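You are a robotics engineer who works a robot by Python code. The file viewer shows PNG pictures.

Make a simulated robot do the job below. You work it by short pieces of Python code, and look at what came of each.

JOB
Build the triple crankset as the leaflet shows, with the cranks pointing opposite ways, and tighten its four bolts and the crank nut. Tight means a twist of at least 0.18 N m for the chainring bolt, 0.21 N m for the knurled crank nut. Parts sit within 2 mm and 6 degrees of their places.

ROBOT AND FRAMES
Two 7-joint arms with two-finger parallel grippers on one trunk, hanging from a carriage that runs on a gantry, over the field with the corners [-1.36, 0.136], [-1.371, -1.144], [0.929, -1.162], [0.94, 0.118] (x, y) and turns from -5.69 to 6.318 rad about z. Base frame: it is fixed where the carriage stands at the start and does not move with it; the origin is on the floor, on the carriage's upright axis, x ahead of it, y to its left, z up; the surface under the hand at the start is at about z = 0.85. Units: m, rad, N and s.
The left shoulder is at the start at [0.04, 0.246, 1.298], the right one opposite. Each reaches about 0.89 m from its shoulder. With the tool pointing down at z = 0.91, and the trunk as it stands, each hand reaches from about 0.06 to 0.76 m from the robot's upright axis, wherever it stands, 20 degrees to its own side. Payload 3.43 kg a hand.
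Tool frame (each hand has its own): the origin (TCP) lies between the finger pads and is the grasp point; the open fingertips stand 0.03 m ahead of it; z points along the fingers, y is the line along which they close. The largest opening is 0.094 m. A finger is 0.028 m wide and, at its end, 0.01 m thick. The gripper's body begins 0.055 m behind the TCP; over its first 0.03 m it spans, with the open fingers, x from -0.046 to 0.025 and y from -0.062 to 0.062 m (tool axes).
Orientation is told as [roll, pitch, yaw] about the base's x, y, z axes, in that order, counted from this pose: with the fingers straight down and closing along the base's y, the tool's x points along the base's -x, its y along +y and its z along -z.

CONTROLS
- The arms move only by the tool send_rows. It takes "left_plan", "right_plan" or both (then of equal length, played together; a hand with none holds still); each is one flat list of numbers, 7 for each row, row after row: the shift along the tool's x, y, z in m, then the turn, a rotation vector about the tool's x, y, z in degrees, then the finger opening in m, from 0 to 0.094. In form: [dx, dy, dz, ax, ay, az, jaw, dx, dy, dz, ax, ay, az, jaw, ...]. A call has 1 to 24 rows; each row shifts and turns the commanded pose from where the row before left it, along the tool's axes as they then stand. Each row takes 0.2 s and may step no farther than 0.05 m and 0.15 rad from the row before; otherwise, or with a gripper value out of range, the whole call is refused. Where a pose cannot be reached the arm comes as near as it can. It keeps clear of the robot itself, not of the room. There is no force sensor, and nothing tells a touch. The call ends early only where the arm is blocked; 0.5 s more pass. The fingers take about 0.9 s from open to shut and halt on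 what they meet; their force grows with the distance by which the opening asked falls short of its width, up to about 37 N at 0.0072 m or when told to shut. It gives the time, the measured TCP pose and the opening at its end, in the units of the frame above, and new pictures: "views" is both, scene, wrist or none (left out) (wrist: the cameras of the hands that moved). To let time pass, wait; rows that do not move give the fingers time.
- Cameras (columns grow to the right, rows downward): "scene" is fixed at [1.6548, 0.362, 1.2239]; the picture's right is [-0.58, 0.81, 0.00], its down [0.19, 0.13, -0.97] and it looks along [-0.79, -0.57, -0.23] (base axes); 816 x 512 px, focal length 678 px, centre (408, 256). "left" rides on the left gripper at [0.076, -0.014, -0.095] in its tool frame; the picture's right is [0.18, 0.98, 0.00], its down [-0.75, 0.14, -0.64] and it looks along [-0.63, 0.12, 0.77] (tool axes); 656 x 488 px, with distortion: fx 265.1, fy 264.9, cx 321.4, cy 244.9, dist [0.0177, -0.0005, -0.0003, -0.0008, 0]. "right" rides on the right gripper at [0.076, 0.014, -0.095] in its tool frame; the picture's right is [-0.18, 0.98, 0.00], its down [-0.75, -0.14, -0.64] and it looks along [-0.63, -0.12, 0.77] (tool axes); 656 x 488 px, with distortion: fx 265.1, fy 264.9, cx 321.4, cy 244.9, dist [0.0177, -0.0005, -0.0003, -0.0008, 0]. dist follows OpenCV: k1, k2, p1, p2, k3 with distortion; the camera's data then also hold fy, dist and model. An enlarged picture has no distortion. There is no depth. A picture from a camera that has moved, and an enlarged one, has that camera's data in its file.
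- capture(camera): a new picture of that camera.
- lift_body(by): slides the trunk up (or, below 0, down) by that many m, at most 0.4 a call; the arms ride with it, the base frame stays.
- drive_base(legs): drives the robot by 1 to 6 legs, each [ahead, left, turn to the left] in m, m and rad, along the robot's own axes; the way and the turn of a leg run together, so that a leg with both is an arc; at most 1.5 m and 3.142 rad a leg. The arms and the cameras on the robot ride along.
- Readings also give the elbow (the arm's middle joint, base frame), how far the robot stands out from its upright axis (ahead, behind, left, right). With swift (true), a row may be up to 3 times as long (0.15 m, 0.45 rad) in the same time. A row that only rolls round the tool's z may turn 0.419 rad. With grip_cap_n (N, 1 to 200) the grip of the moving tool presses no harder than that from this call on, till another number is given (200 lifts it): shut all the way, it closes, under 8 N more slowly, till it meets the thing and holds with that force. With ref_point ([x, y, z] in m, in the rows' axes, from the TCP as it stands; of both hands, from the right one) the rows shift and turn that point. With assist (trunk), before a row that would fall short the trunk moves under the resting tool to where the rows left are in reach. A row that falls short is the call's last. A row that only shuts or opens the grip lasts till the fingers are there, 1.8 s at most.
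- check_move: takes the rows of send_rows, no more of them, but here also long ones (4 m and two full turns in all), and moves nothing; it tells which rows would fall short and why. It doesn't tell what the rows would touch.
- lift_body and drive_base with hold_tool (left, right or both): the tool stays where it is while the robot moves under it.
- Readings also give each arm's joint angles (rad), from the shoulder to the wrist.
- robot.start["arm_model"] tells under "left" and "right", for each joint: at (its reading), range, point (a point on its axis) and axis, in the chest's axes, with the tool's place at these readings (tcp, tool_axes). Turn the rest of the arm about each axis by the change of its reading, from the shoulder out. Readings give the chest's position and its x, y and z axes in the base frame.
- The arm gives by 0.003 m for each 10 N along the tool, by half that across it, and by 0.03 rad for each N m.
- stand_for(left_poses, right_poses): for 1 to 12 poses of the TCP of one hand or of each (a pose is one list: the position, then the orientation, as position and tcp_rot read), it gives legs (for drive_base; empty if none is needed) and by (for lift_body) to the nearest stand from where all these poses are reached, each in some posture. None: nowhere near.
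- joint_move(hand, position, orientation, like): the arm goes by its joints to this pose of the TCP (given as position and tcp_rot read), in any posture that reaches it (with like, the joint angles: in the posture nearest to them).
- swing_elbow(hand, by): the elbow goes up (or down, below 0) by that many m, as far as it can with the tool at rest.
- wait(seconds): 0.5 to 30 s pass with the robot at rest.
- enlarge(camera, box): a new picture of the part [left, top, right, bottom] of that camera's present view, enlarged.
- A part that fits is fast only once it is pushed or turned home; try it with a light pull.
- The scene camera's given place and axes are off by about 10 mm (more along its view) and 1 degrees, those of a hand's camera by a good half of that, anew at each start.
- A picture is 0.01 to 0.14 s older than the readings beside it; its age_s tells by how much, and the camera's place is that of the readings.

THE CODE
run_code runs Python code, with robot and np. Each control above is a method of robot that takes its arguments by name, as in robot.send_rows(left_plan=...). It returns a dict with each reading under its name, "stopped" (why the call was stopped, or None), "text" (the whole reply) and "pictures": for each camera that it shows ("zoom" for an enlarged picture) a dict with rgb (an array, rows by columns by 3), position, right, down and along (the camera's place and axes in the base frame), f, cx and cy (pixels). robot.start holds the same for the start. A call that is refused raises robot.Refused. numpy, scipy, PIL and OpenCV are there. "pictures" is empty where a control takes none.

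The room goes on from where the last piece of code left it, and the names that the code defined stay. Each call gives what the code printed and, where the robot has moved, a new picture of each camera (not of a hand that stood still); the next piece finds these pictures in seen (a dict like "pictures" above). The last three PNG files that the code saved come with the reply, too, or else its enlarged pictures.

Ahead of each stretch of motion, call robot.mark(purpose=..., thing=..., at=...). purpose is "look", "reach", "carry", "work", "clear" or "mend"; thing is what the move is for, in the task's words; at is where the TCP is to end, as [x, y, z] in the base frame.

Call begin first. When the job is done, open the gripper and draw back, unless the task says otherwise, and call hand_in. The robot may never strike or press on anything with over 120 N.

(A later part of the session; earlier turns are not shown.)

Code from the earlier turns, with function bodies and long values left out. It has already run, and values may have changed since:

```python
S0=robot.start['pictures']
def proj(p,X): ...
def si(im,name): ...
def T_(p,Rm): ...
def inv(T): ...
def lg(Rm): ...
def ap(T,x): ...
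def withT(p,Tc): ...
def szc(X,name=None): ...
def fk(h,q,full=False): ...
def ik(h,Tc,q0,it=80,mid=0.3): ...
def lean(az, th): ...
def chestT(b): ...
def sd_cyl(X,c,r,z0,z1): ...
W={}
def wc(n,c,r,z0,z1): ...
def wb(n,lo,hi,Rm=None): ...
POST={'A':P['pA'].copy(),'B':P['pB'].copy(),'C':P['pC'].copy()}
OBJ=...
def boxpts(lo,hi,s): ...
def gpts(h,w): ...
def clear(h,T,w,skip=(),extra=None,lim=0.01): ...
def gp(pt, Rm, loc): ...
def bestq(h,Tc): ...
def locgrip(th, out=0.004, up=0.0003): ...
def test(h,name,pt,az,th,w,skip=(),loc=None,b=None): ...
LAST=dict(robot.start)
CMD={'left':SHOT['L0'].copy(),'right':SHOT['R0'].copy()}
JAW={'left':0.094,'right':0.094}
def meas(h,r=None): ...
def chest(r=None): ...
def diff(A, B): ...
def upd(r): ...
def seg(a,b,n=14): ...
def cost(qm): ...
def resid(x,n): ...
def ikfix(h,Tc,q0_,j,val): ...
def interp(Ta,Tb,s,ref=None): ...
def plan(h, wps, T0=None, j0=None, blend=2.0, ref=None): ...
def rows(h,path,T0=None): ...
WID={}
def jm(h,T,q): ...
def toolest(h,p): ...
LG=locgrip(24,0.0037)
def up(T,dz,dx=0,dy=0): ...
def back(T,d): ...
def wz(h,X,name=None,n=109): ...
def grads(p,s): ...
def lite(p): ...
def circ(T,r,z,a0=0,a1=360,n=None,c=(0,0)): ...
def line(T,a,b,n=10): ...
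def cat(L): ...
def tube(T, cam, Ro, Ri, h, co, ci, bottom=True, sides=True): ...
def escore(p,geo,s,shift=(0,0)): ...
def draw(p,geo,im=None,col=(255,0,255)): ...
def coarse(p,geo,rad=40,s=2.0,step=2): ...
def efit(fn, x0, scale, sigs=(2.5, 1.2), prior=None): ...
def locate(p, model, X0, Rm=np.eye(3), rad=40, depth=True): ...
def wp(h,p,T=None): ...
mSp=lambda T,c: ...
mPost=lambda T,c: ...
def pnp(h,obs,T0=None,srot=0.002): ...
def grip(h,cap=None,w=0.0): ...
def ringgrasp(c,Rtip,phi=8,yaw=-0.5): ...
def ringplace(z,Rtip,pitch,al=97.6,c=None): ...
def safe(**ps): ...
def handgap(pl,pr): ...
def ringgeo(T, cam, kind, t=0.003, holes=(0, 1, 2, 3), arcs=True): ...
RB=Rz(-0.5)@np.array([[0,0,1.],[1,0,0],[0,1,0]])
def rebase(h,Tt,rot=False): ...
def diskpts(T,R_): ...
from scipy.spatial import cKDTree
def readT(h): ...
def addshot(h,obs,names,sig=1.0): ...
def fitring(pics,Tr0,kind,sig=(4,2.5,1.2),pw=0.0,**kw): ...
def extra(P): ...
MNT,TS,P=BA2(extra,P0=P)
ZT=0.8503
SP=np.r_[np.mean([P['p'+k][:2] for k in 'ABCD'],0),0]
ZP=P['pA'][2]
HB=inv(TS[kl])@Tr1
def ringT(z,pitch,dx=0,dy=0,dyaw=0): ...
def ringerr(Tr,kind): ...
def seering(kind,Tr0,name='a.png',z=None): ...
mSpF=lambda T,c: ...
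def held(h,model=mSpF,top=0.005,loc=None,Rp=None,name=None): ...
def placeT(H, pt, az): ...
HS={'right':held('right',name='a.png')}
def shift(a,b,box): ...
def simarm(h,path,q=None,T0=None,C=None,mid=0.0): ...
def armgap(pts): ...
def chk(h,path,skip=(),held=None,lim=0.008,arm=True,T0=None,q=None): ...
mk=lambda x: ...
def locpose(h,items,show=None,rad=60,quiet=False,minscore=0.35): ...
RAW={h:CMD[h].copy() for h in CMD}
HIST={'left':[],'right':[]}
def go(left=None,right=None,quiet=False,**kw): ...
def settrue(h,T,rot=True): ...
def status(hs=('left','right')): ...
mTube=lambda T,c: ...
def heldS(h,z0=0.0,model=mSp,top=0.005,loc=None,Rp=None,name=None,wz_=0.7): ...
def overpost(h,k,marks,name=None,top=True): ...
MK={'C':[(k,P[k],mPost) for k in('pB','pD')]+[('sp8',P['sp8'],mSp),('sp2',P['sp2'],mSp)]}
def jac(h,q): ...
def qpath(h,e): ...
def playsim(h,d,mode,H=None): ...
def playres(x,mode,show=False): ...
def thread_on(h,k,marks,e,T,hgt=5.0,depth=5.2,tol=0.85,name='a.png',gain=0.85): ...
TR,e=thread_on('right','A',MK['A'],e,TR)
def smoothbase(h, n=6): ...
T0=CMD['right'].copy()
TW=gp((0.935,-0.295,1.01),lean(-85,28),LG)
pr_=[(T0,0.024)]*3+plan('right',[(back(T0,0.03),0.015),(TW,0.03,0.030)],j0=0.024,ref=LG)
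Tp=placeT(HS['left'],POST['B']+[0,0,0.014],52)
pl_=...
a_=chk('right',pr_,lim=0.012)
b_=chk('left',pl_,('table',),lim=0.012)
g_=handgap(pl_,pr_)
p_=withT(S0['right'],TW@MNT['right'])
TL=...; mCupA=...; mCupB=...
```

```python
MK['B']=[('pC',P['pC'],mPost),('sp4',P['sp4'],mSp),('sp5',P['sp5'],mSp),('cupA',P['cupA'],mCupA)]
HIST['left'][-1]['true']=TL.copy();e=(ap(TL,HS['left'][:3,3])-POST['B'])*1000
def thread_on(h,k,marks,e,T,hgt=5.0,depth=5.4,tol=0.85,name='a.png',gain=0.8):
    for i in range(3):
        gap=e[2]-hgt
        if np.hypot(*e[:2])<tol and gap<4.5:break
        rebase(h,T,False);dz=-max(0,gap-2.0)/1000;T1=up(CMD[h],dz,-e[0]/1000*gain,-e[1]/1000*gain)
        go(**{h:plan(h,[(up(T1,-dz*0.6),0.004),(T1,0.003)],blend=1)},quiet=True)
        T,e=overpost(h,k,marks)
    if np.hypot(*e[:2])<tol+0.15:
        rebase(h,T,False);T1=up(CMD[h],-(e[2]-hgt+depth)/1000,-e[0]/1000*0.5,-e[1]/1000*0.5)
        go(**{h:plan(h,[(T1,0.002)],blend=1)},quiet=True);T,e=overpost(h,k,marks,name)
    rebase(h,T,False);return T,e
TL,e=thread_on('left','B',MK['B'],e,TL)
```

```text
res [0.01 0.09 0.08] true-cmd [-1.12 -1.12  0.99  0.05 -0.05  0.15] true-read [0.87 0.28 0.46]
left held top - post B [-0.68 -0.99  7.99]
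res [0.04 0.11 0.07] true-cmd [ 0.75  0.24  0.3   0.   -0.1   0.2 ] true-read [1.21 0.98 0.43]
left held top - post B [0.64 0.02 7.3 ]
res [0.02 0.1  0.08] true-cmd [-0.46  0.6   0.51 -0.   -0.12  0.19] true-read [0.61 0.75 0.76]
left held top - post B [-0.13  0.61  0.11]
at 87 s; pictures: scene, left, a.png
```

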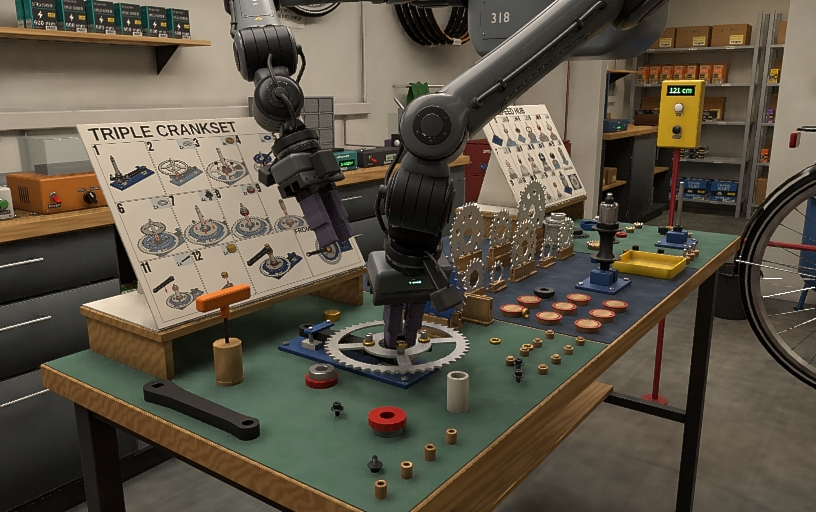

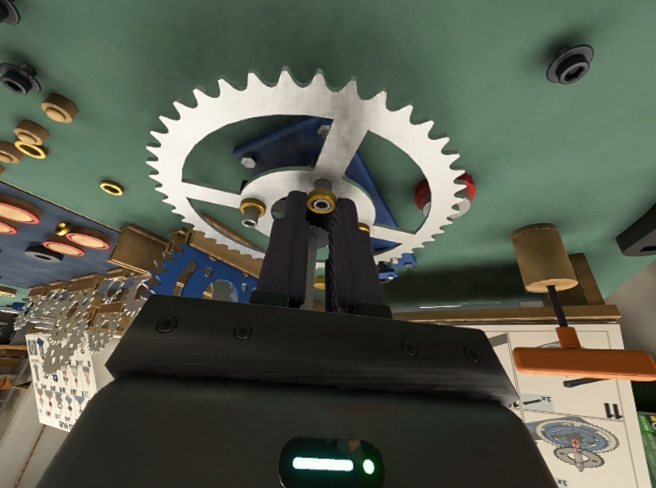

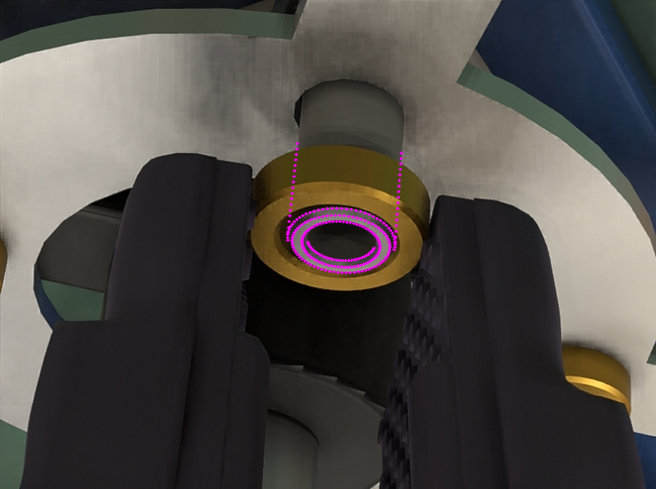

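```python
smoothbase('left');WID['left']=0
cU=np.mean([P[k] for k in('Umt','Upt','Umb','Upb')],0);cS=P['Spt']+[0,-0.0268,-0.0268];print(cU,cS,P['Upt']-P['Umt'],P['Umt']-P['Umb'])
GU=ringgrasp(cU,0.055)
T0=CMD['left'].copy()
pl_=[(T0,0.024)]*3+plan('left',[(back(T0,0.03),0.015),(gp([0.93,-0.10,1.02],lean(70,16),LG),0.04),(up(back(GU,0.035),0.03,0.02,0.015),0.04,0.02),(back(GU,0.033),0.02)],j0=0.024,ref=LG)
b_=chk('left',pl_,lim=0.02);g_=handgap(pl_,[(CMD['right'],0.03)]);print(g_)
if g_>0.025 and safe(left=pl_):
    robot.mark(purpose='reach',thing='blue chainring',at=[float(a) for a in GU[:3,3]])
    r=go(left=pl_)
    TL,obs=locpose('left',[(k,P[k],mPost) for k in('pC','pD','pB','pA')]+[('sp8',P['sp8'],mSp),('sp4',P['sp4'],mSp)],'a.png',rad=40)
    s1=szc([SP[0],SP[1],ZP],'b.png')
```

```text
[ 0.8071 -0.2312  0.9304] [ 0.757  -0.2311  0.9148] [0.0009 0.0534 0.    ] [ 0.0001 -0.0002  0.0533]
left 16 rows; near: [(0.6, 0, 'fing', 'postB'), (3.2, 0, 'fing', 'hub'), (7.5, 0, 'fing', 'spindle'), (9.1, 0, 'fing', 'bigon'), (12.0, 0, 'fing', 'thread'), (12.3, 0, 'fing', 'spider'), (14.9, 0, 'body', 'spindle')] | arm gap 0.085 thread, ik err 0.0000, margin 0.30 [ 1.56  0.07 -1.98  1.85 -1.04 -0.15  1.73]
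0.0821088830307458
left pos [ 0.8058 -0.2174  1.0483] read-cmd [-1.77 -2.39  0.4   0.   -0.09  0.32] w 0.0199 q [ 1.54  0.07 -1.95  1.85 -1.07 -0.16  1.74] elb [0.851 0.083 1.415]
  pC [-0.3  0.8 -0.9] 0.94;  pD [-0.2  0.6 -0.7] 0.92;  pB [ 0.1  0.9 -0.9] 0.94;  pA [ 0.   0.7 -0.8] 0.9;  sp8 [-0.6  0.4 -0.5] 0.95;res [0.04 0.03 0.   0.06 0.05] true-cmd [-0.13 -2.07 -0.16  0.07 -0.13  0.26] true-read [ 1.64  0.32 -0.56]
at 91 s; pictures: scene, left, a.png, b.png
```

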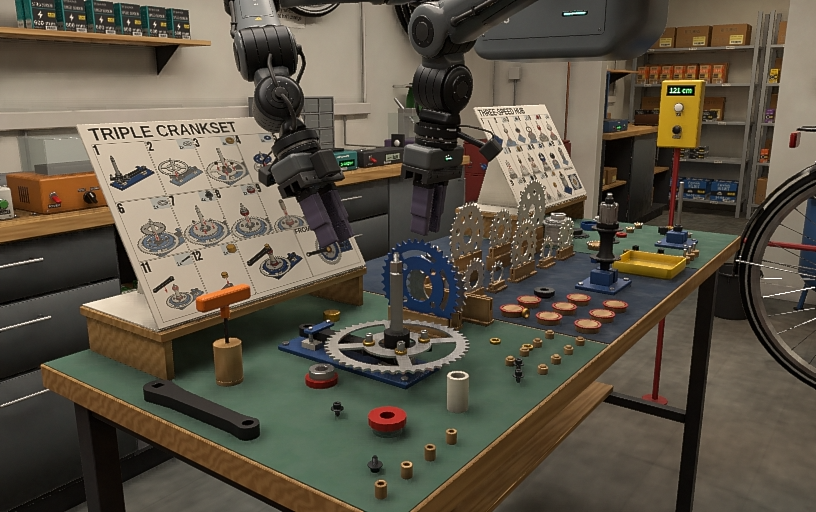

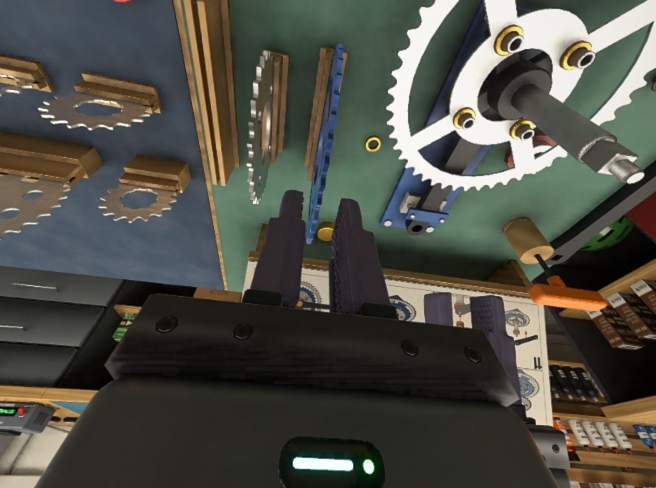

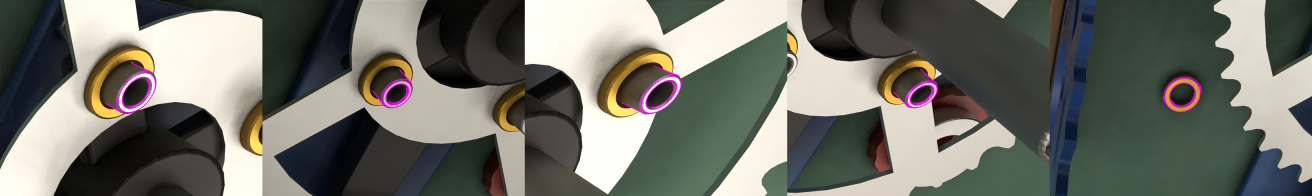

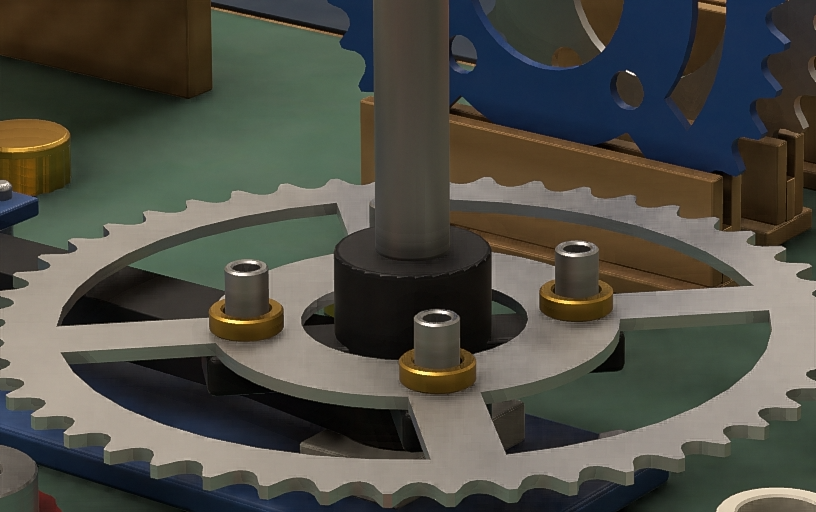

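```python
settrue('left',TL)
TRv,obs=locpose('right',[(k,P[k],mPost) for k in('pC','pD','pA')]+[('sp8',P['sp8'],mSp),('cupA',P['cupA'],mCupA),('cupB',P['cupB'],mCupB)],None,rad=40);settrue('right',TRv)
TU0=T_(cU,RB)
s1=szc(cU);w1=wp('right',wz('right',cU,n=150),TRv)
TU,s=fitring([s1,w1],TU0,'blue');print(s,diff(TU0,TU))
q_=wp('left',wz('left',ap(CMD['left'],[0,0,0.045])),TL)
im=q_['rgb'].copy()
for sg_ in(-1,1):im=draw(q_,circ(TU,0.0755,sg_*0.0015,30,140,n=60),im)
si(np.hstack([im,draw(w1,ringgeo(TU,w1['position'],'blue'))]),'a.png');print(ap(inv(TL),ap(TU,[[0,0.075,0],[0,0,0]])))
```

```text
pC [ 0. -0. -0.] 0.81;  pD [-0.1  0.1  0.2] 0.8;  pA [-0.   0.1  0.1] 0.76;  sp8 [-0.3  0.   0. ] 0.8;  cupA [-0.2  0.   0. ] 0.57;  cupB [0.2 0.2 0.6] 0.96;res [0.3  0.15 0.08 0.14 0.17 0.19] true-cmd [ 0.17  1.3  -0.32 -0.18 -0.24  0.24] true-read [ 0.69 -0.43  0.13]
1.1740985937369282 [ 0.3  -0.04 -0.27 -0.02  0.29  0.14]
[[-0.0084  0.0006  0.0435]
 [ 0.0019  0.0001  0.1178]]
at 91 s; pictures: a.png
```

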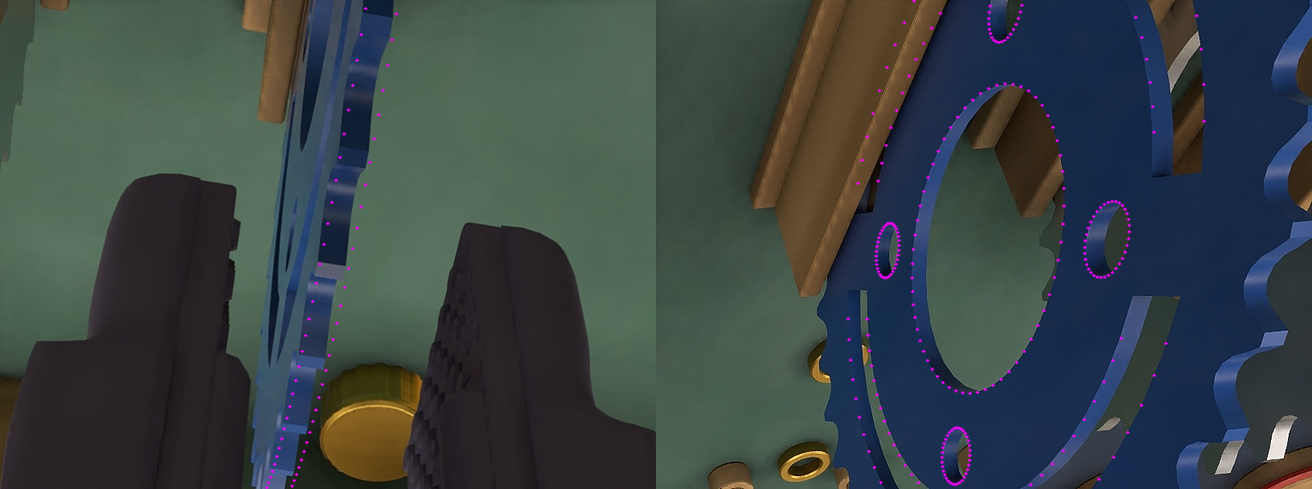

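```python
TU=up(TU,0,-0.0004)
GU=ringgrasp(TU[:3,3],0.055)
pl_=plan('left',[(GU,0.012,0.010)],blend=1.5)+[(GU,0.0)]
r=go(left=pl_,grip_cap_n=200)
WID['left']=0.003;W.pop('ring_blue')
TL,obs=locpose('left',[(k,P[k],mPost) for k in('pD','pA','pC')]+[('sp8',P['sp8'],mSp)],None,rad=40);settrue('left',TL)
HU=inv(TL)@TU;print(HU)
HU[:3,:3]=HB[:3,:3]*0+inv(GU)[:3,:3]@RB;HU[1,3]=0
HELD=diskpts(HU,0.076)
TP=ringT(1.047,4.5)@inv(HU)
Tm=interp(up(GU,0.09),TP,0.5,ref=[0,0,0.085]);Tm=up(Tm,0.05,-0.02,0.03)
pl_=plan('left',[(up(GU,0.04),0.014),(up(GU,0.075),0.03),(Tm,0.04),(up(TP,0.01),0.04),(TP,0.02)],ref=[0,0,0.085])
b_=chk('left',pl_,('rack_blue','rackb_blue','table'),held=HELD,lim=0.03)
tr_=cKDTree(ap(CMD['right'],np.vstack(list(gpts('right',0.03).values()))));g_=min(tr_.query(ap(T,HELD))[0].min() for T,_ in pl_);print(g_,handgap(pl_,[(CMD['right'],0.03)]))
if b_[0]>12 and g_>0.02 and 0.002<LAST['left_width']<0.004 and safe(left=pl_):
    robot.mark(purpose='carry',thing='blue chainring',at=[float(a) for a in (ringT(ZT+0.055,4.5)@inv(HU))[:3,3]])
    r=go(left=pl_)
    s1=szc([SP[0],SP[1],1.045]);Tr0=readT('left')@HU
    Tr1,s=fitring([s1],Tr0,'blue',pw=0.002);print(s,diff(Tr0,Tr1));si(draw(s1,ringgeo(Tr1,s1['position'],'blue')),'a.png')
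```

```text
left pos [ 0.8074 -0.2176  1.014 ] read-cmd [-0.14  1.75 -0.21 -0.09  0.28 -0.05] w 0.0024 q [ 1.48  0.05 -2.    1.78 -1.02 -0.19  1.67] elb [0.849 0.076 1.394]
  pD [-1.3 -0.2  0. ] 0.9;  pA [-1.3 -0.1 -0. ] 0.89;  pC [-1.4 -0.3  0.1] 0.92;  sp8 [-1.2 -0.1 -0. ] 0.94;res [0.04 0.07 0.06 0.04] true-cmd [ 1.04  1.24  0.17 -0.03  0.28 -0.08] true-read [ 1.18 -0.51  0.38]
[[ 0.9902 -0.1394  0.0039 -0.0012]
 [-0.0039  0.0001  1.     -0.0006]
 [-0.1394 -0.9902 -0.0004  0.0853]
 [ 0.      0.      0.      1.    ]]
left 22 rows; near: [] | arm gap 0.167 table, ik err 0.0000, margin 0.36 [ 0.72  0.81 -1.38  1.53 -0.14  0.71  2.32]
0.032758813505044816 0.07563841994126132
left pos [ 0.9407 -0.0845  1.0513] read-cmd [ 0.43 -1.14 -2.33 -0.01 -0.08 -0.19] w 0.0024 q [ 0.72  0.81 -1.39  1.52 -0.13  0.72  2.31] elb [0.683 0.311 1.251]
0.9342208589847897 [-0.39 -0.2   0.92 -0.1   0.16 -0.13]
at 98 s; pictures: scene, left, a.png
```

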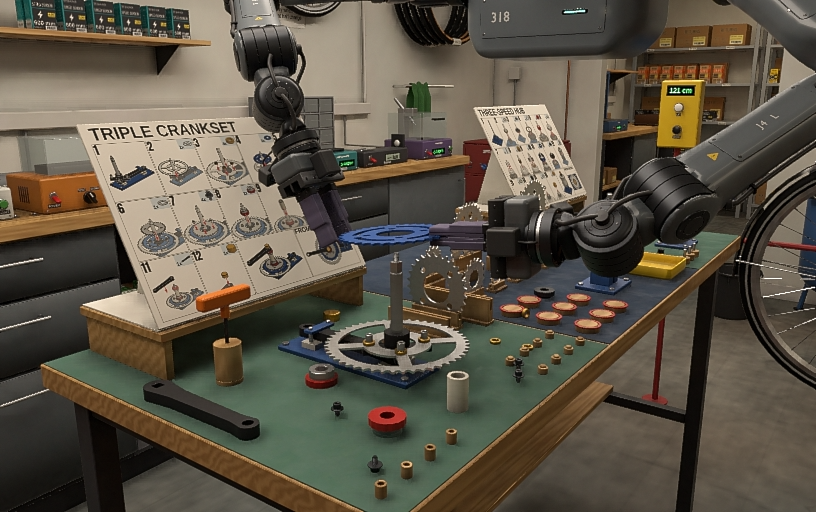

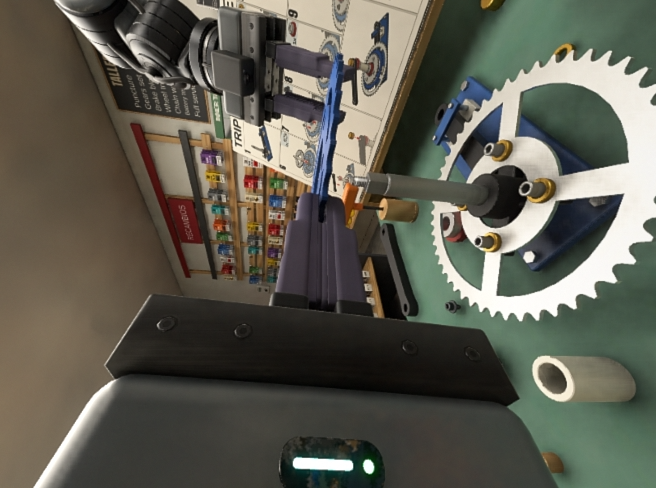

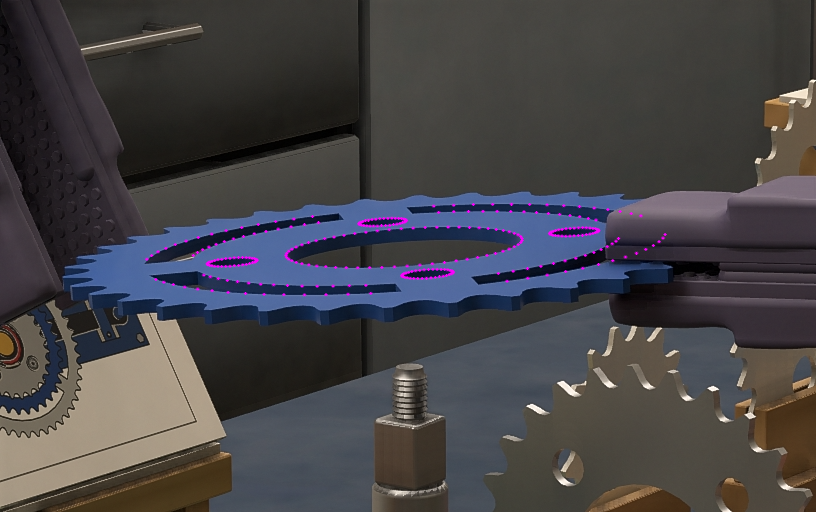

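```python
rebase('left',Tr1@inv(HU),False)
Tpre=ringT(ZP+0.0015+0.0021+0.0035,4.5)@inv(HU)
pl_=plan('left',[(up(Tpre,0.12),0.02),(up(Tpre,0.025),0.03),(Tpre,0.01)])
b_=chk('left',pl_,held=HELD,lim=0.015)
if safe(left=pl_):
    r=go(left=pl_)
    Tr=seering('blue',CMD['left']@HU)
```

```text
left 9 rows; near: [(4.6, 8, 'held', 'postA'), (4.6, 8, 'held', 'postD'), (8.7, 8, 'held', 'hub'), (8.8, 8, 'held', 'postB'), (8.8, 8, 'held', 'postC'), (11.1, 8, 'fing', 'bigon')] | arm gap 0.048 table, ik err 0.0000, margin 0.70 [ 0.64  0.54 -1.47  0.99 -0.06  0.98  2.19]
left pos [ 0.9384 -0.0839  0.922 ] read-cmd [-1.24 -0.19  0.04 -0.03 -0.17 -0.18] w 0.0024 q [ 0.63  0.54 -1.44  0.99 -0.11  0.98  2.15] elb [0.693 0.235 1.198]
score 1.39 vs expected [-1.34  0.11  0.59 -0.29  0.07 -0.41]
hole underside - post top (mm) {'A': [-1.47, 0.04, 4.19], 'B': [-1.09, 0.01, 8.12], 'C': [-1.21, 0.4, 8.14], 'D': [-1.6, 0.42, 4.27]} rot [ 4.21  0.01 -0.41]
at 100 s; pictures: scene, left, a.png
```

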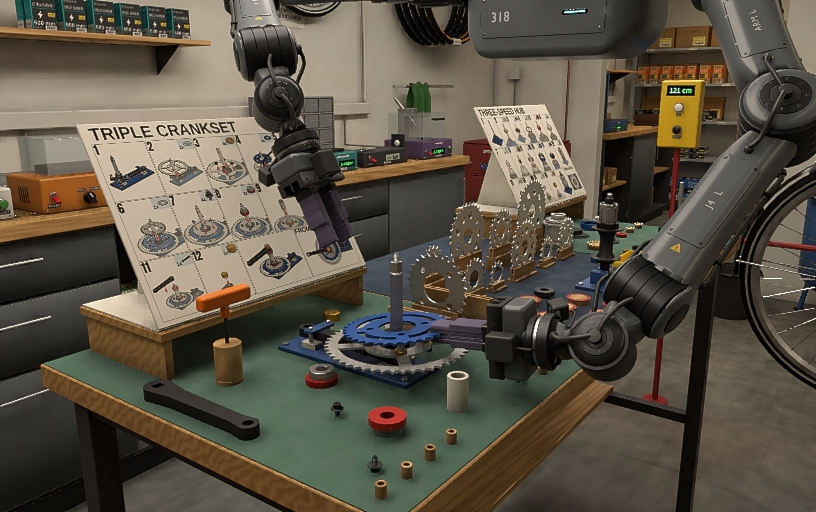

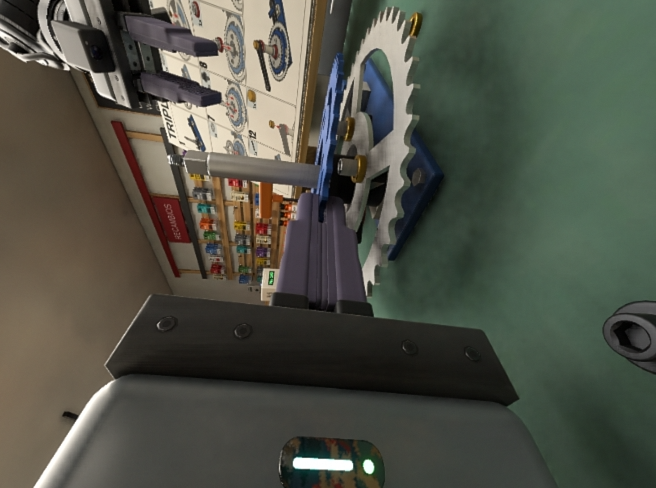

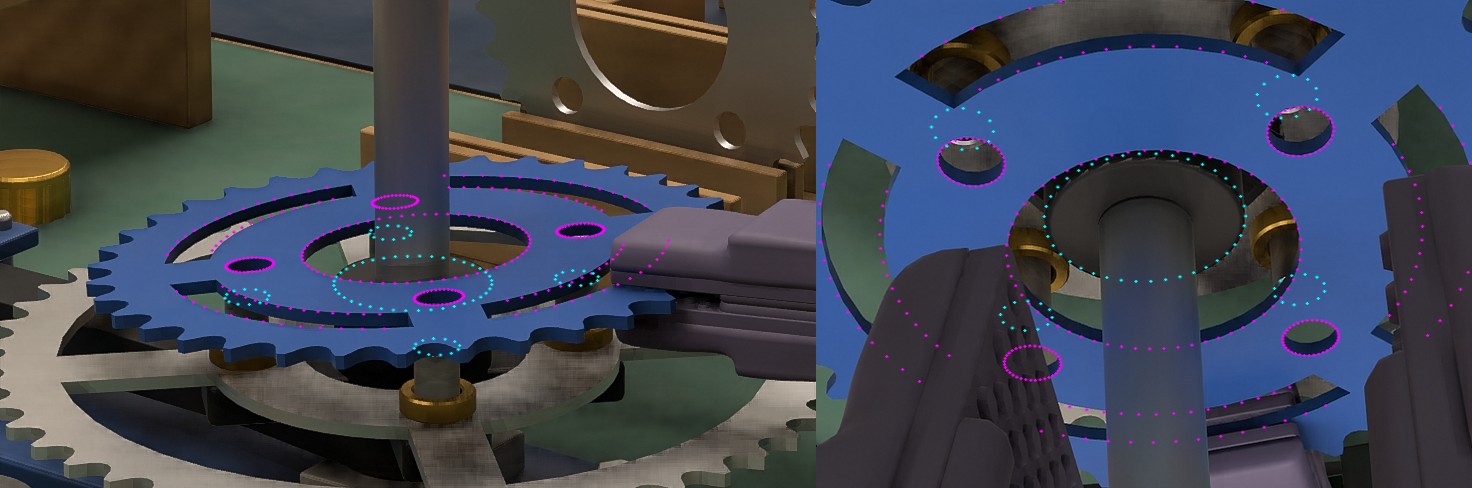

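```python
settrue('left',Tr@inv(HU))
Tpre=ringT(ZP+0.0015+0.0021+0.0013,4.4,dx=-0.0002)@inv(HU)
r=go(left=plan('left',[(up(Tpre,0.0015),0.003),(Tpre,0.002)],blend=1),quiet=True)
Tr=seering('blue',CMD['left']@HU)
```

```text
score 1.4 vs expected [0.75 1.37 0.25 0.   0.1  0.16]
hole underside - post top (mm) {'A': [0.69, 1.58, 1.54], 'B': [0.54, 1.55, 5.64], 'C': [0.42, 1.4, 5.7], 'D': [0.56, 1.43, 1.65]} rot [4.4  0.07 0.16]
at 101 s; pictures: scene, a.png
```

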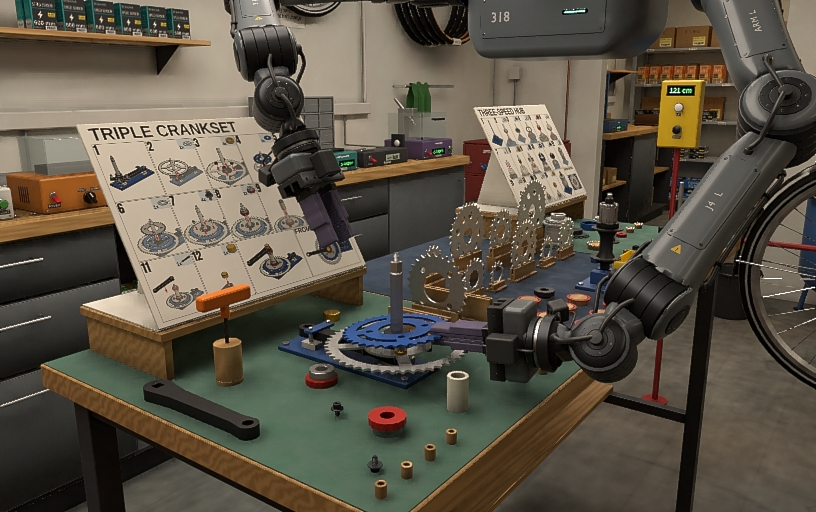

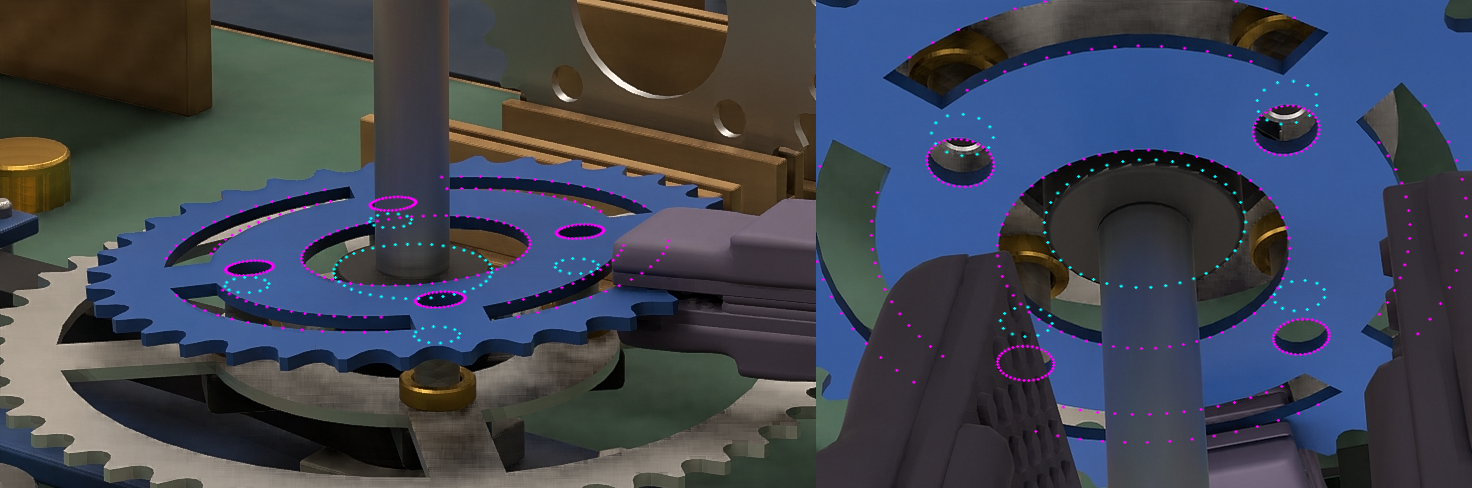

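```python
HIST['left'][-1]['true']=Tr@inv(HU)
T1=up(CMD['left'],-0.0038,-0.00042,-0.00095)
r=go(left=plan('left',[(up(T1,0.003),0.002),(T1,0.0015)],blend=1),quiet=True)
Tr=seering('blue',CMD['left']@HU)
```

```text
score 1.44 vs expected [ 0.03  1.07  1.47 -0.12  0.08  0.11]
hole underside - post top (mm) {'A': [-0.48, 0.29, -0.97], 'B': [-0.58, 0.27, 3.02], 'C': [-0.71, 0.17, 3.06], 'D': [-0.61, 0.19, -0.88]} rot [4.28 0.05 0.11]
at 102 s; pictures: scene, left, a.png
```

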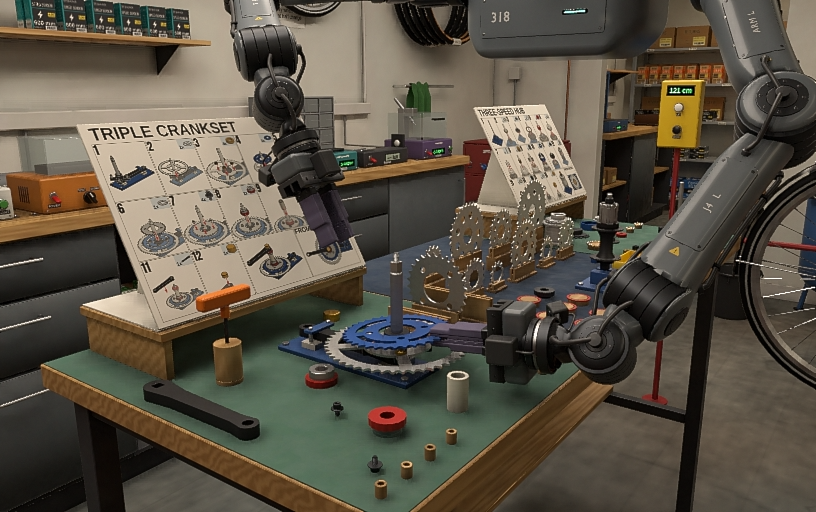

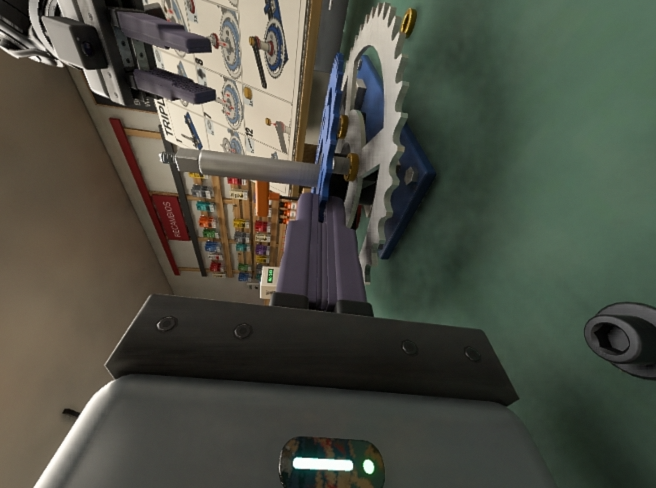

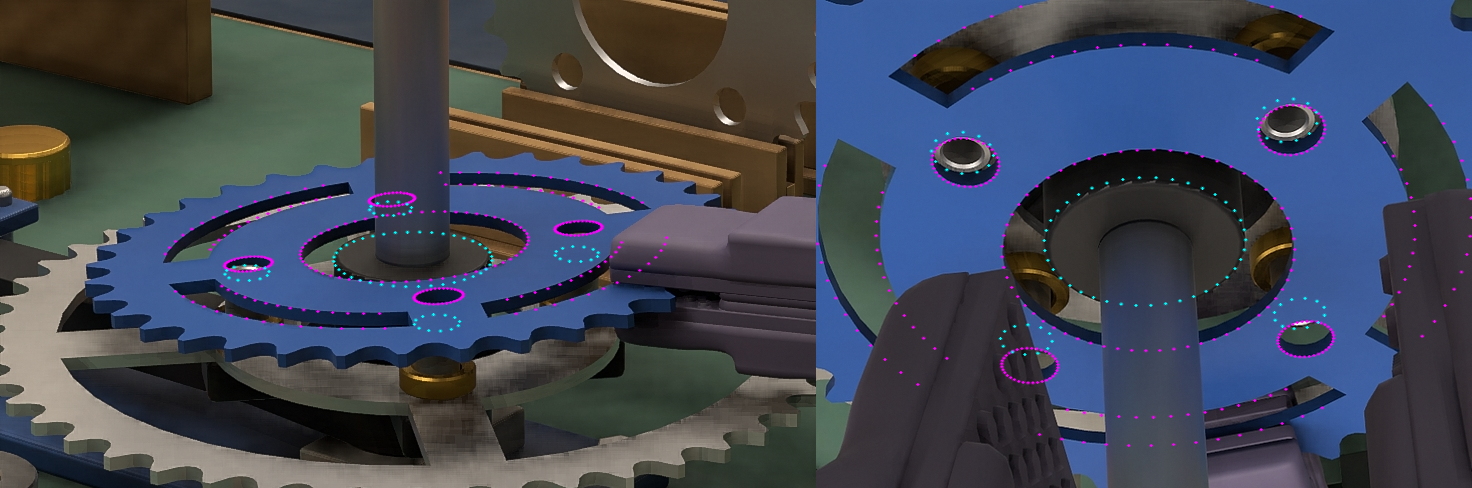

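```python
T1=up(CMD['left'],-0.0041,0.0004,0.0)
print(clear('left',T1,0.0024,lim=0.01),clear('left',up(T1,0.0008),0.0024,lim=0.01)[:1])
r=go(left=plan('left',[(T1,0.0015)],blend=1),quiet=True)
Tr=seering('blue',CMD['left']@HU)
w2=wz('left',ap(CMD['left'],[0.014,0.012,0.01]),'b.png')
```

```text
[(np.float64(1.1), 'fing', 'bigon')] [(np.float64(1.9), 'fing', 'bigon')]
score 1.37 vs expected [ 0.72  0.94  1.41 -0.05  0.14  0.02]
hole underside - post top (mm) {'A': [0.57, 0.13, -5.19], 'B': [0.56, 0.1, -1.13], 'C': [0.43, 0.08, -1.04], 'D': [0.44, 0.11, -5.04]} rot [4.35 0.1  0.02]
at 103 s; pictures: scene, left, a.png, b.png
```

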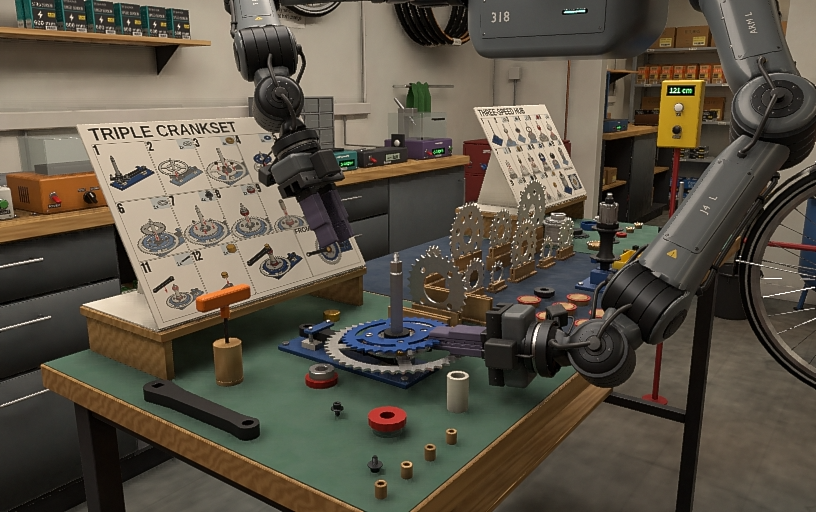

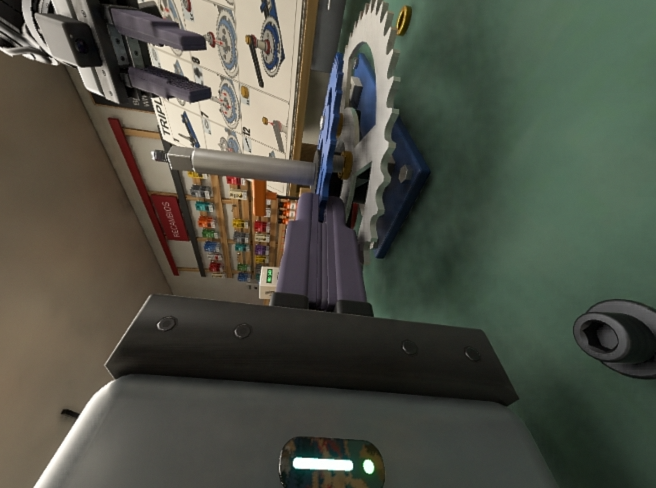

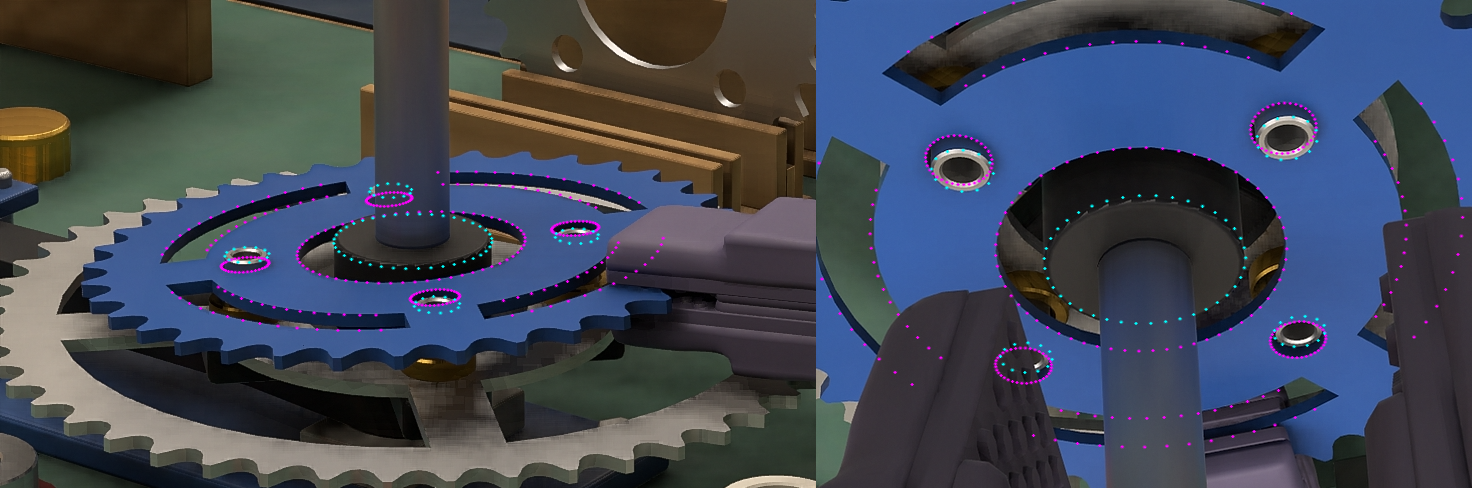

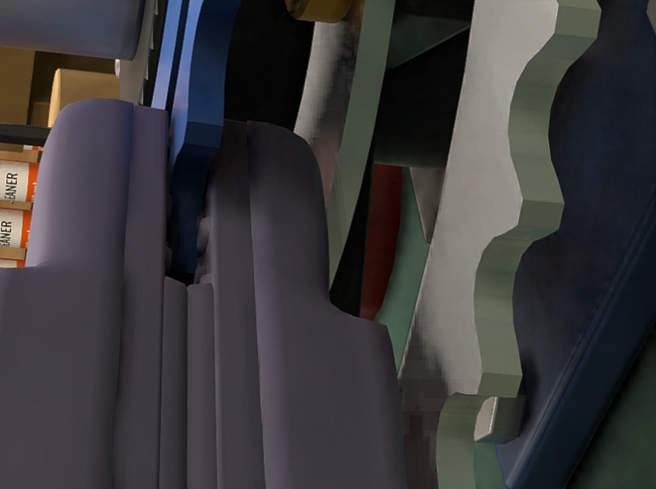

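```python
rebase('left',Tr@inv(HU),False)
T0=up(CMD['left'],0.0008)
robot.mark(purpose='clear',thing='blue chainring',at=[float(a) for a in back(T0,0.03)[:3,3]])
pl_=[(T0,0.008)]*3+plan('left',[(back(T0,0.030),0.008)],T0=T0,j0=0.008,blend=1.5)
r=go(left=pl_);WID['left']=0
Tr=seering('blue',ringT(ZT+0.0497,0))
```

```text
left pos [ 0.9362 -0.0548  0.9165] read-cmd [-0.71 -0.81 -0.43  0.27 -0.01  0.1 ] w 0.009 q [ 0.62  0.57 -1.44  0.96 -0.12  1.03  2.14] elb [0.689 0.243 1.196]
score 1.19 vs expected [-0.02  0.36 -0.13 -0.2   0.03  0.11]
hole underside - post top (mm) {'A': [0.09, 0.34, -9.73], 'B': [-0.01, 0.47, -9.94], 'C': [-0.14, 0.37, -9.95], 'D': [-0.04, 0.24, -9.69]} rot [-0.2   0.03  0.11]
at 105 s; pictures: scene, left, a.png
```

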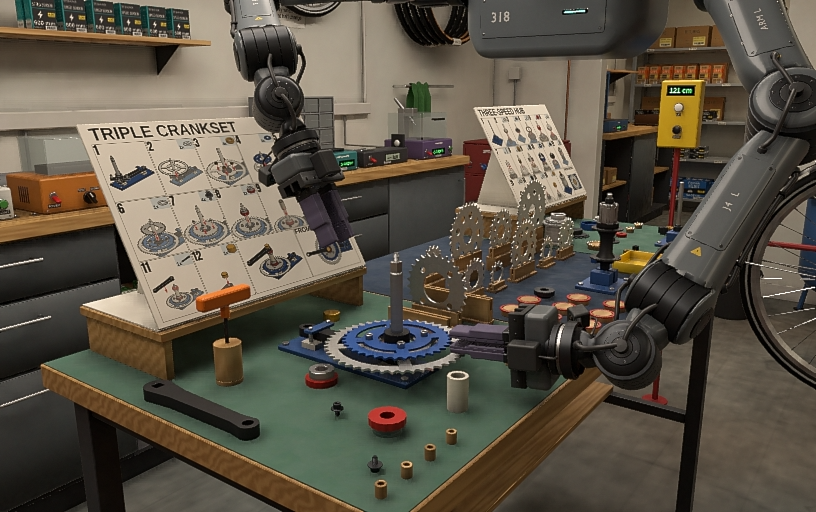

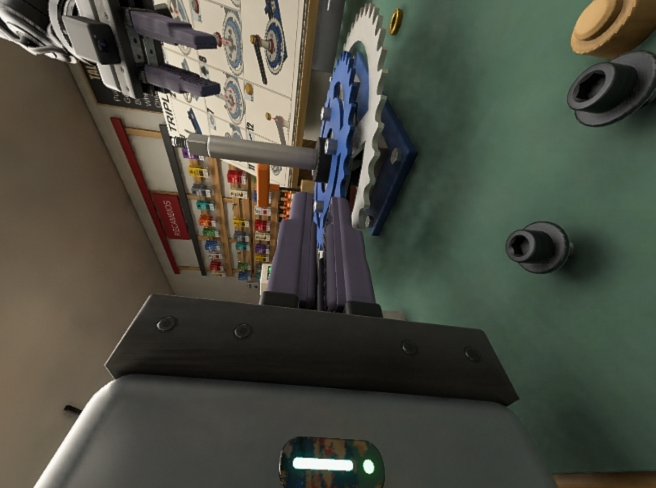

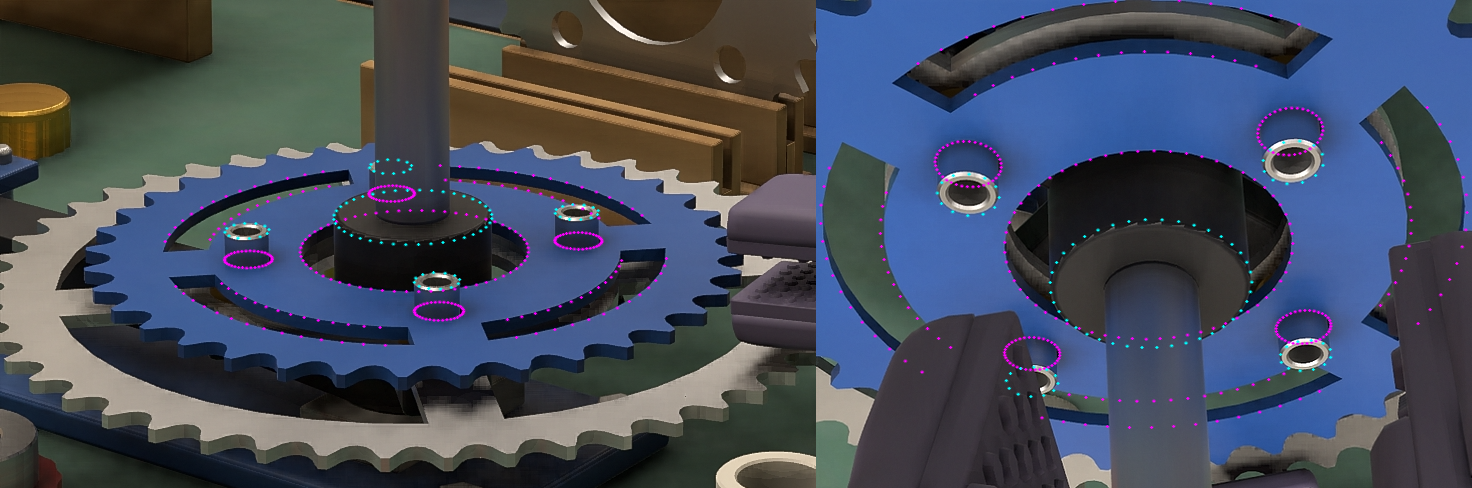

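```python
W['blueon']=lambda X:sd_cyl(X,SP,0.076,0.048,0.0511)
for k in 'a1 a2 a3 a4 b1 b2 b3 b4'.split(): wc('peg'+k,P[k],0.0072,0,0.0082);wc('nub'+k,P[k],0.0045,0,0.0112)
B1=(0.4714,-0.159,0,1.431)
for az in(-125,-135):test('right','sp8',[*OBJ['sp8'],ZT],az,24,0.026)
for az in(-40,-25,-10):test('right','sp4',[*OBJ['sp4'],ZT],az,24,0.028)
for az in(-12,-16,-20):test('left','sp5',[*OBJ['sp5'],ZT],az,24,0.024)
smoothbase('left');smoothbase('right')
G8=gp([*OBJ['sp8'],ZT],lean(-130,24),LG);G5=gp([*OBJ['sp5'],ZT],lean(-15,24),LG)
pr_=plan('right',[(back(G8,0.075),0.035),(up(back(G8,0.024),0,-0.002,-0.002),0.02)],ref=LG)
pl_=plan('left',[(up(CMD['left'],0.04,0,0.01),0.025),(gp([0.83,-0.055,0.95],lean(50,35),LG),0.04,0.026),(up(G5,0.05),0.04),(up(G5,0.022),0.015)],ref=LG)
a_=chk('right',pr_,lim=0.015);b_=chk('left',pl_,lim=0.015);print(handgap(pl_,pr_))
```

```text
right sp8 -125 24 m0.78 [ 0.8  0.7 -1.5  1.7 -0.6 -0.6  1.2] 6.0:fing:bigon
right sp8 -135 24 m0.75 [ 0.7  0.7 -1.5  1.8 -0.6 -0.7  1.3] 8.4:fing:bigon
right sp4 -40 24 m0.52 [ 1.1  0.2 -1.9  1.4 -0.9 -0.   0.3] 
right sp4 -25 24 m0.45 [ 1.1  0.1 -2.   1.3 -1.   0.1  0.1] 
right sp4 -10 24 m0.36 [ 1.1 -0.  -2.   1.2 -1.1  0.1 -0.1] 
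left sp5 -12 24 m0.35 [ 1.2  0.2 -2.1  1.5 -1.1  0.1 -0.5] 3.7:fing:pega2 5.4:fing:nuba2 7.0:fing:pega3 8.2:fing:nuba3
left sp5 -16 24 m0.32 [ 1.2  0.2 -2.1  1.5 -1.1  0.1 -0.5] 5.0:fing:pega2 6.2:fing:pega3 6.9:fing:nuba2 7.4:fing:nuba3
left sp5 -20 24 m0.31 [ 1.2  0.2 -2.1  1.5 -1.2  0.1 -0.6] 4.7:fing:pega2 5.4:fing:pega3 6.6:fing:nuba2 6.6:fing:nuba3
right 11 rows; near: [(10.3, 10, 'fing', 'bigon')] | arm gap 0.001 leaflet, ik err 0.0000, margin 0.53 [ 1.1   0.68 -2.    1.83 -0.44 -0.55  1.51]
left 30 rows; near: [(8.6, 0, 'fing', 'bigon'), (10.6, 0, 'fing', 'blueon')] | arm gap 0.068 table, ik err 0.0001, margin 0.00 [ 1.52 -0.01 -2.57  1.61 -0.68  0.32 -0.25]
0.10889278129728769
at 105 s; pictures: none, as the robot has not moved
```

```python
def swung(h,dz):
    q=np.array(LAST[h+'_joint angles']);C=chest();T=fk(h,q);z0=ap(C,fk(h,q,True)[1][3])[2]
    for _ in range(200):
        n=np.linalg.svd(jac(h,q))[2][-1];e=lambda q:ap(C,fk(h,q,True)[1][3])[2]
        if (e(q+0.01*n)-e(q))*dz<0:n=-n
        q=ik(h,T,q+0.01*n,it=5,mid=0)[0]
        if abs(e(q)-z0)>=abs(dz):break
    return q
for az in(-125,-130,-140):
  G8=gp([*OBJ['sp8'],ZT],lean(az,24),LG)
  pr_=plan('right',[(back(G8,0.075),0.035),(G8,0.02)],ref=LG)
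  for dz in(0.001,0.04,0.07):
    q=swung('right',dz);o=simarm('right',pr_,q);print(az,dz,q.round(2),o[-1][0].round(2),o[-1][3][3],o[-1][3][4],round(min(armgap(x[3])[0] for x in o),3))
```

```text
-125 0.001 [ 1.51  0.76 -1.99  1.74 -0.74  0.19  0.89] [ 1.09  0.62 -2.02  1.73 -0.41 -0.47  1.41] [ 0.765  -0.5793  1.2918] [ 0.8303 -0.3628  1.1187] -0.002
-125 0.04 [ 1.67  0.69 -2.25  1.76 -0.54  0.24  0.99] [ 1.23  0.54 -2.22  1.73 -0.32 -0.44  1.54] [ 0.791  -0.5596  1.3195] [ 0.8308 -0.3587  1.1215] 0.021
-125 0.07 [ 1.79  0.6  -2.45  1.77 -0.37  0.28  1.08] [ 1.32  0.47 -2.38  1.74 -0.23 -0.42  1.64] [ 0.8096 -0.5384  1.3409] [ 0.8311 -0.3556  1.1234] 0.041
-130 0.001 [ 1.51  0.76 -1.99  1.74 -0.74  0.19  0.89] [ 1.08  0.62 -2.01  1.74 -0.41 -0.52  1.49] [ 0.7639 -0.5785  1.289 ] [ 0.8256 -0.3594  1.1178] -0.002
-130 0.04 [ 1.67  0.69 -2.25  1.76 -0.54  0.24  0.99] [ 1.22  0.54 -2.22  1.74 -0.32 -0.49  1.62] [ 0.7902 -0.5587  1.3166] [ 0.8264 -0.355   1.1209] 0.021
-130 0.07 [ 1.79  0.6  -2.45  1.77 -0.37  0.28  1.08] [ 1.31  0.46 -2.37  1.75 -0.25 -0.47  1.72] [ 0.809  -0.5376  1.338 ] [ 0.827  -0.3516  1.1231] 0.041
-140 0.001 [ 1.51  0.76 -1.99  1.74 -0.74  0.19  0.89] [ 1.06  0.6  -2.    1.75 -0.41 -0.63  1.66] [ 0.7631 -0.5747  1.2834] [ 0.8179 -0.3504  1.1166] -0.003
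-140 0.04 [ 1.67  0.69 -2.25  1.76 -0.54  0.24  0.99] [ 1.2   0.53 -2.2   1.76 -0.34 -0.6   1.79] [ 0.7898 -0.5547  1.3109] [ 0.8194 -0.3452  1.1203] 0.023
-140 0.07 [ 1.79  0.6  -2.45  1.77 -0.37  0.28  1.08] [ 1.29  0.45 -2.34  1.76 -0.28 -0.57  1.9 ] [ 0.8087 -0.5337  1.3323] [ 0.8202 -0.341   1.1228] 0.043
at 105 s; pictures: none, as the robot has not moved
```

```python
def via(Ta,Tb,s,pt,ref=LG):
    # orientation a share s of the way from Ta to Tb, with the tool point ref at pt
    return gp(pt,interp(Ta,Tb,s)[:3,:3],ref)
G8=gp([*OBJ['sp8'],ZT],lean(-130,24),LG);G5=gp([*OBJ['sp5'],ZT],lean(-15,24),LG)
robot.mark(purpose='reach',thing='spacer',at=[float(a) for a in G8[:3,3]])
r=upd(robot.swing_elbow(hand='right',by=0.06));status(('right',))
pr_=plan('right',[(back(G8,0.075),0.035),(up(back(G8,0.024),0,-0.002,-0.002),0.02)],ref=LG)
T0=CMD['left'];p0=ap(T0,LG);print(np.degrees(np.linalg.norm(lg(G5[:3,:3]@T0[:3,:3].T))))
pl_=plan('left',[(via(T0,G5,0.10,p0+[0,0.012,0.04]),0.03,0.009,0.147),(via(T0,G5,0.55,[0.84,-0.055,0.96]),0.04,0.026,0.147),(up(G5,0.035),0.04,None,0.147),(up(G5,0.022),0.012)],ref=LG,blend=1.5)
a_=chk('right',pr_,lim=0.015);b_=chk('left',pl_,lim=0.015);g_=handgap(pl_,pr_);print(g_)
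if min(a_[0],b_[0])>6 and min(a_[1],b_[1])>0.025 and safe(left=pl_,right=pr_):
    r=go(left=pl_,right=pr_)
```

```text
right pos [ 0.9349 -0.299   1.0423] read-cmd [-0.82  1.18 -1.02  0.12  0.01  0.05] w 0.0289 q [ 1.74  0.64 -2.37  1.77 -0.44  0.26  1.04] elb [ 0.799 -0.59   1.466]
179.77905537573656
right 11 rows; near: [(10.3, 10, 'fing', 'bigon')] | arm gap 0.036 leaflet, ik err 0.0000, margin 0.19 [ 1.33  0.55 -2.31  1.84 -0.3  -0.5   1.69]
left 25 rows; near: [(8.4, 0, 'fing', 'bigon'), (10.4, 0, 'fing', 'blueon')] | arm gap -0.025 thread, ik err 0.3460, margin 0.00 [ 0.98 -0.22 -2.57  0.46  1.47  2.01  2.55]
0.10889278129728769
at 106 s; pictures: scene
```

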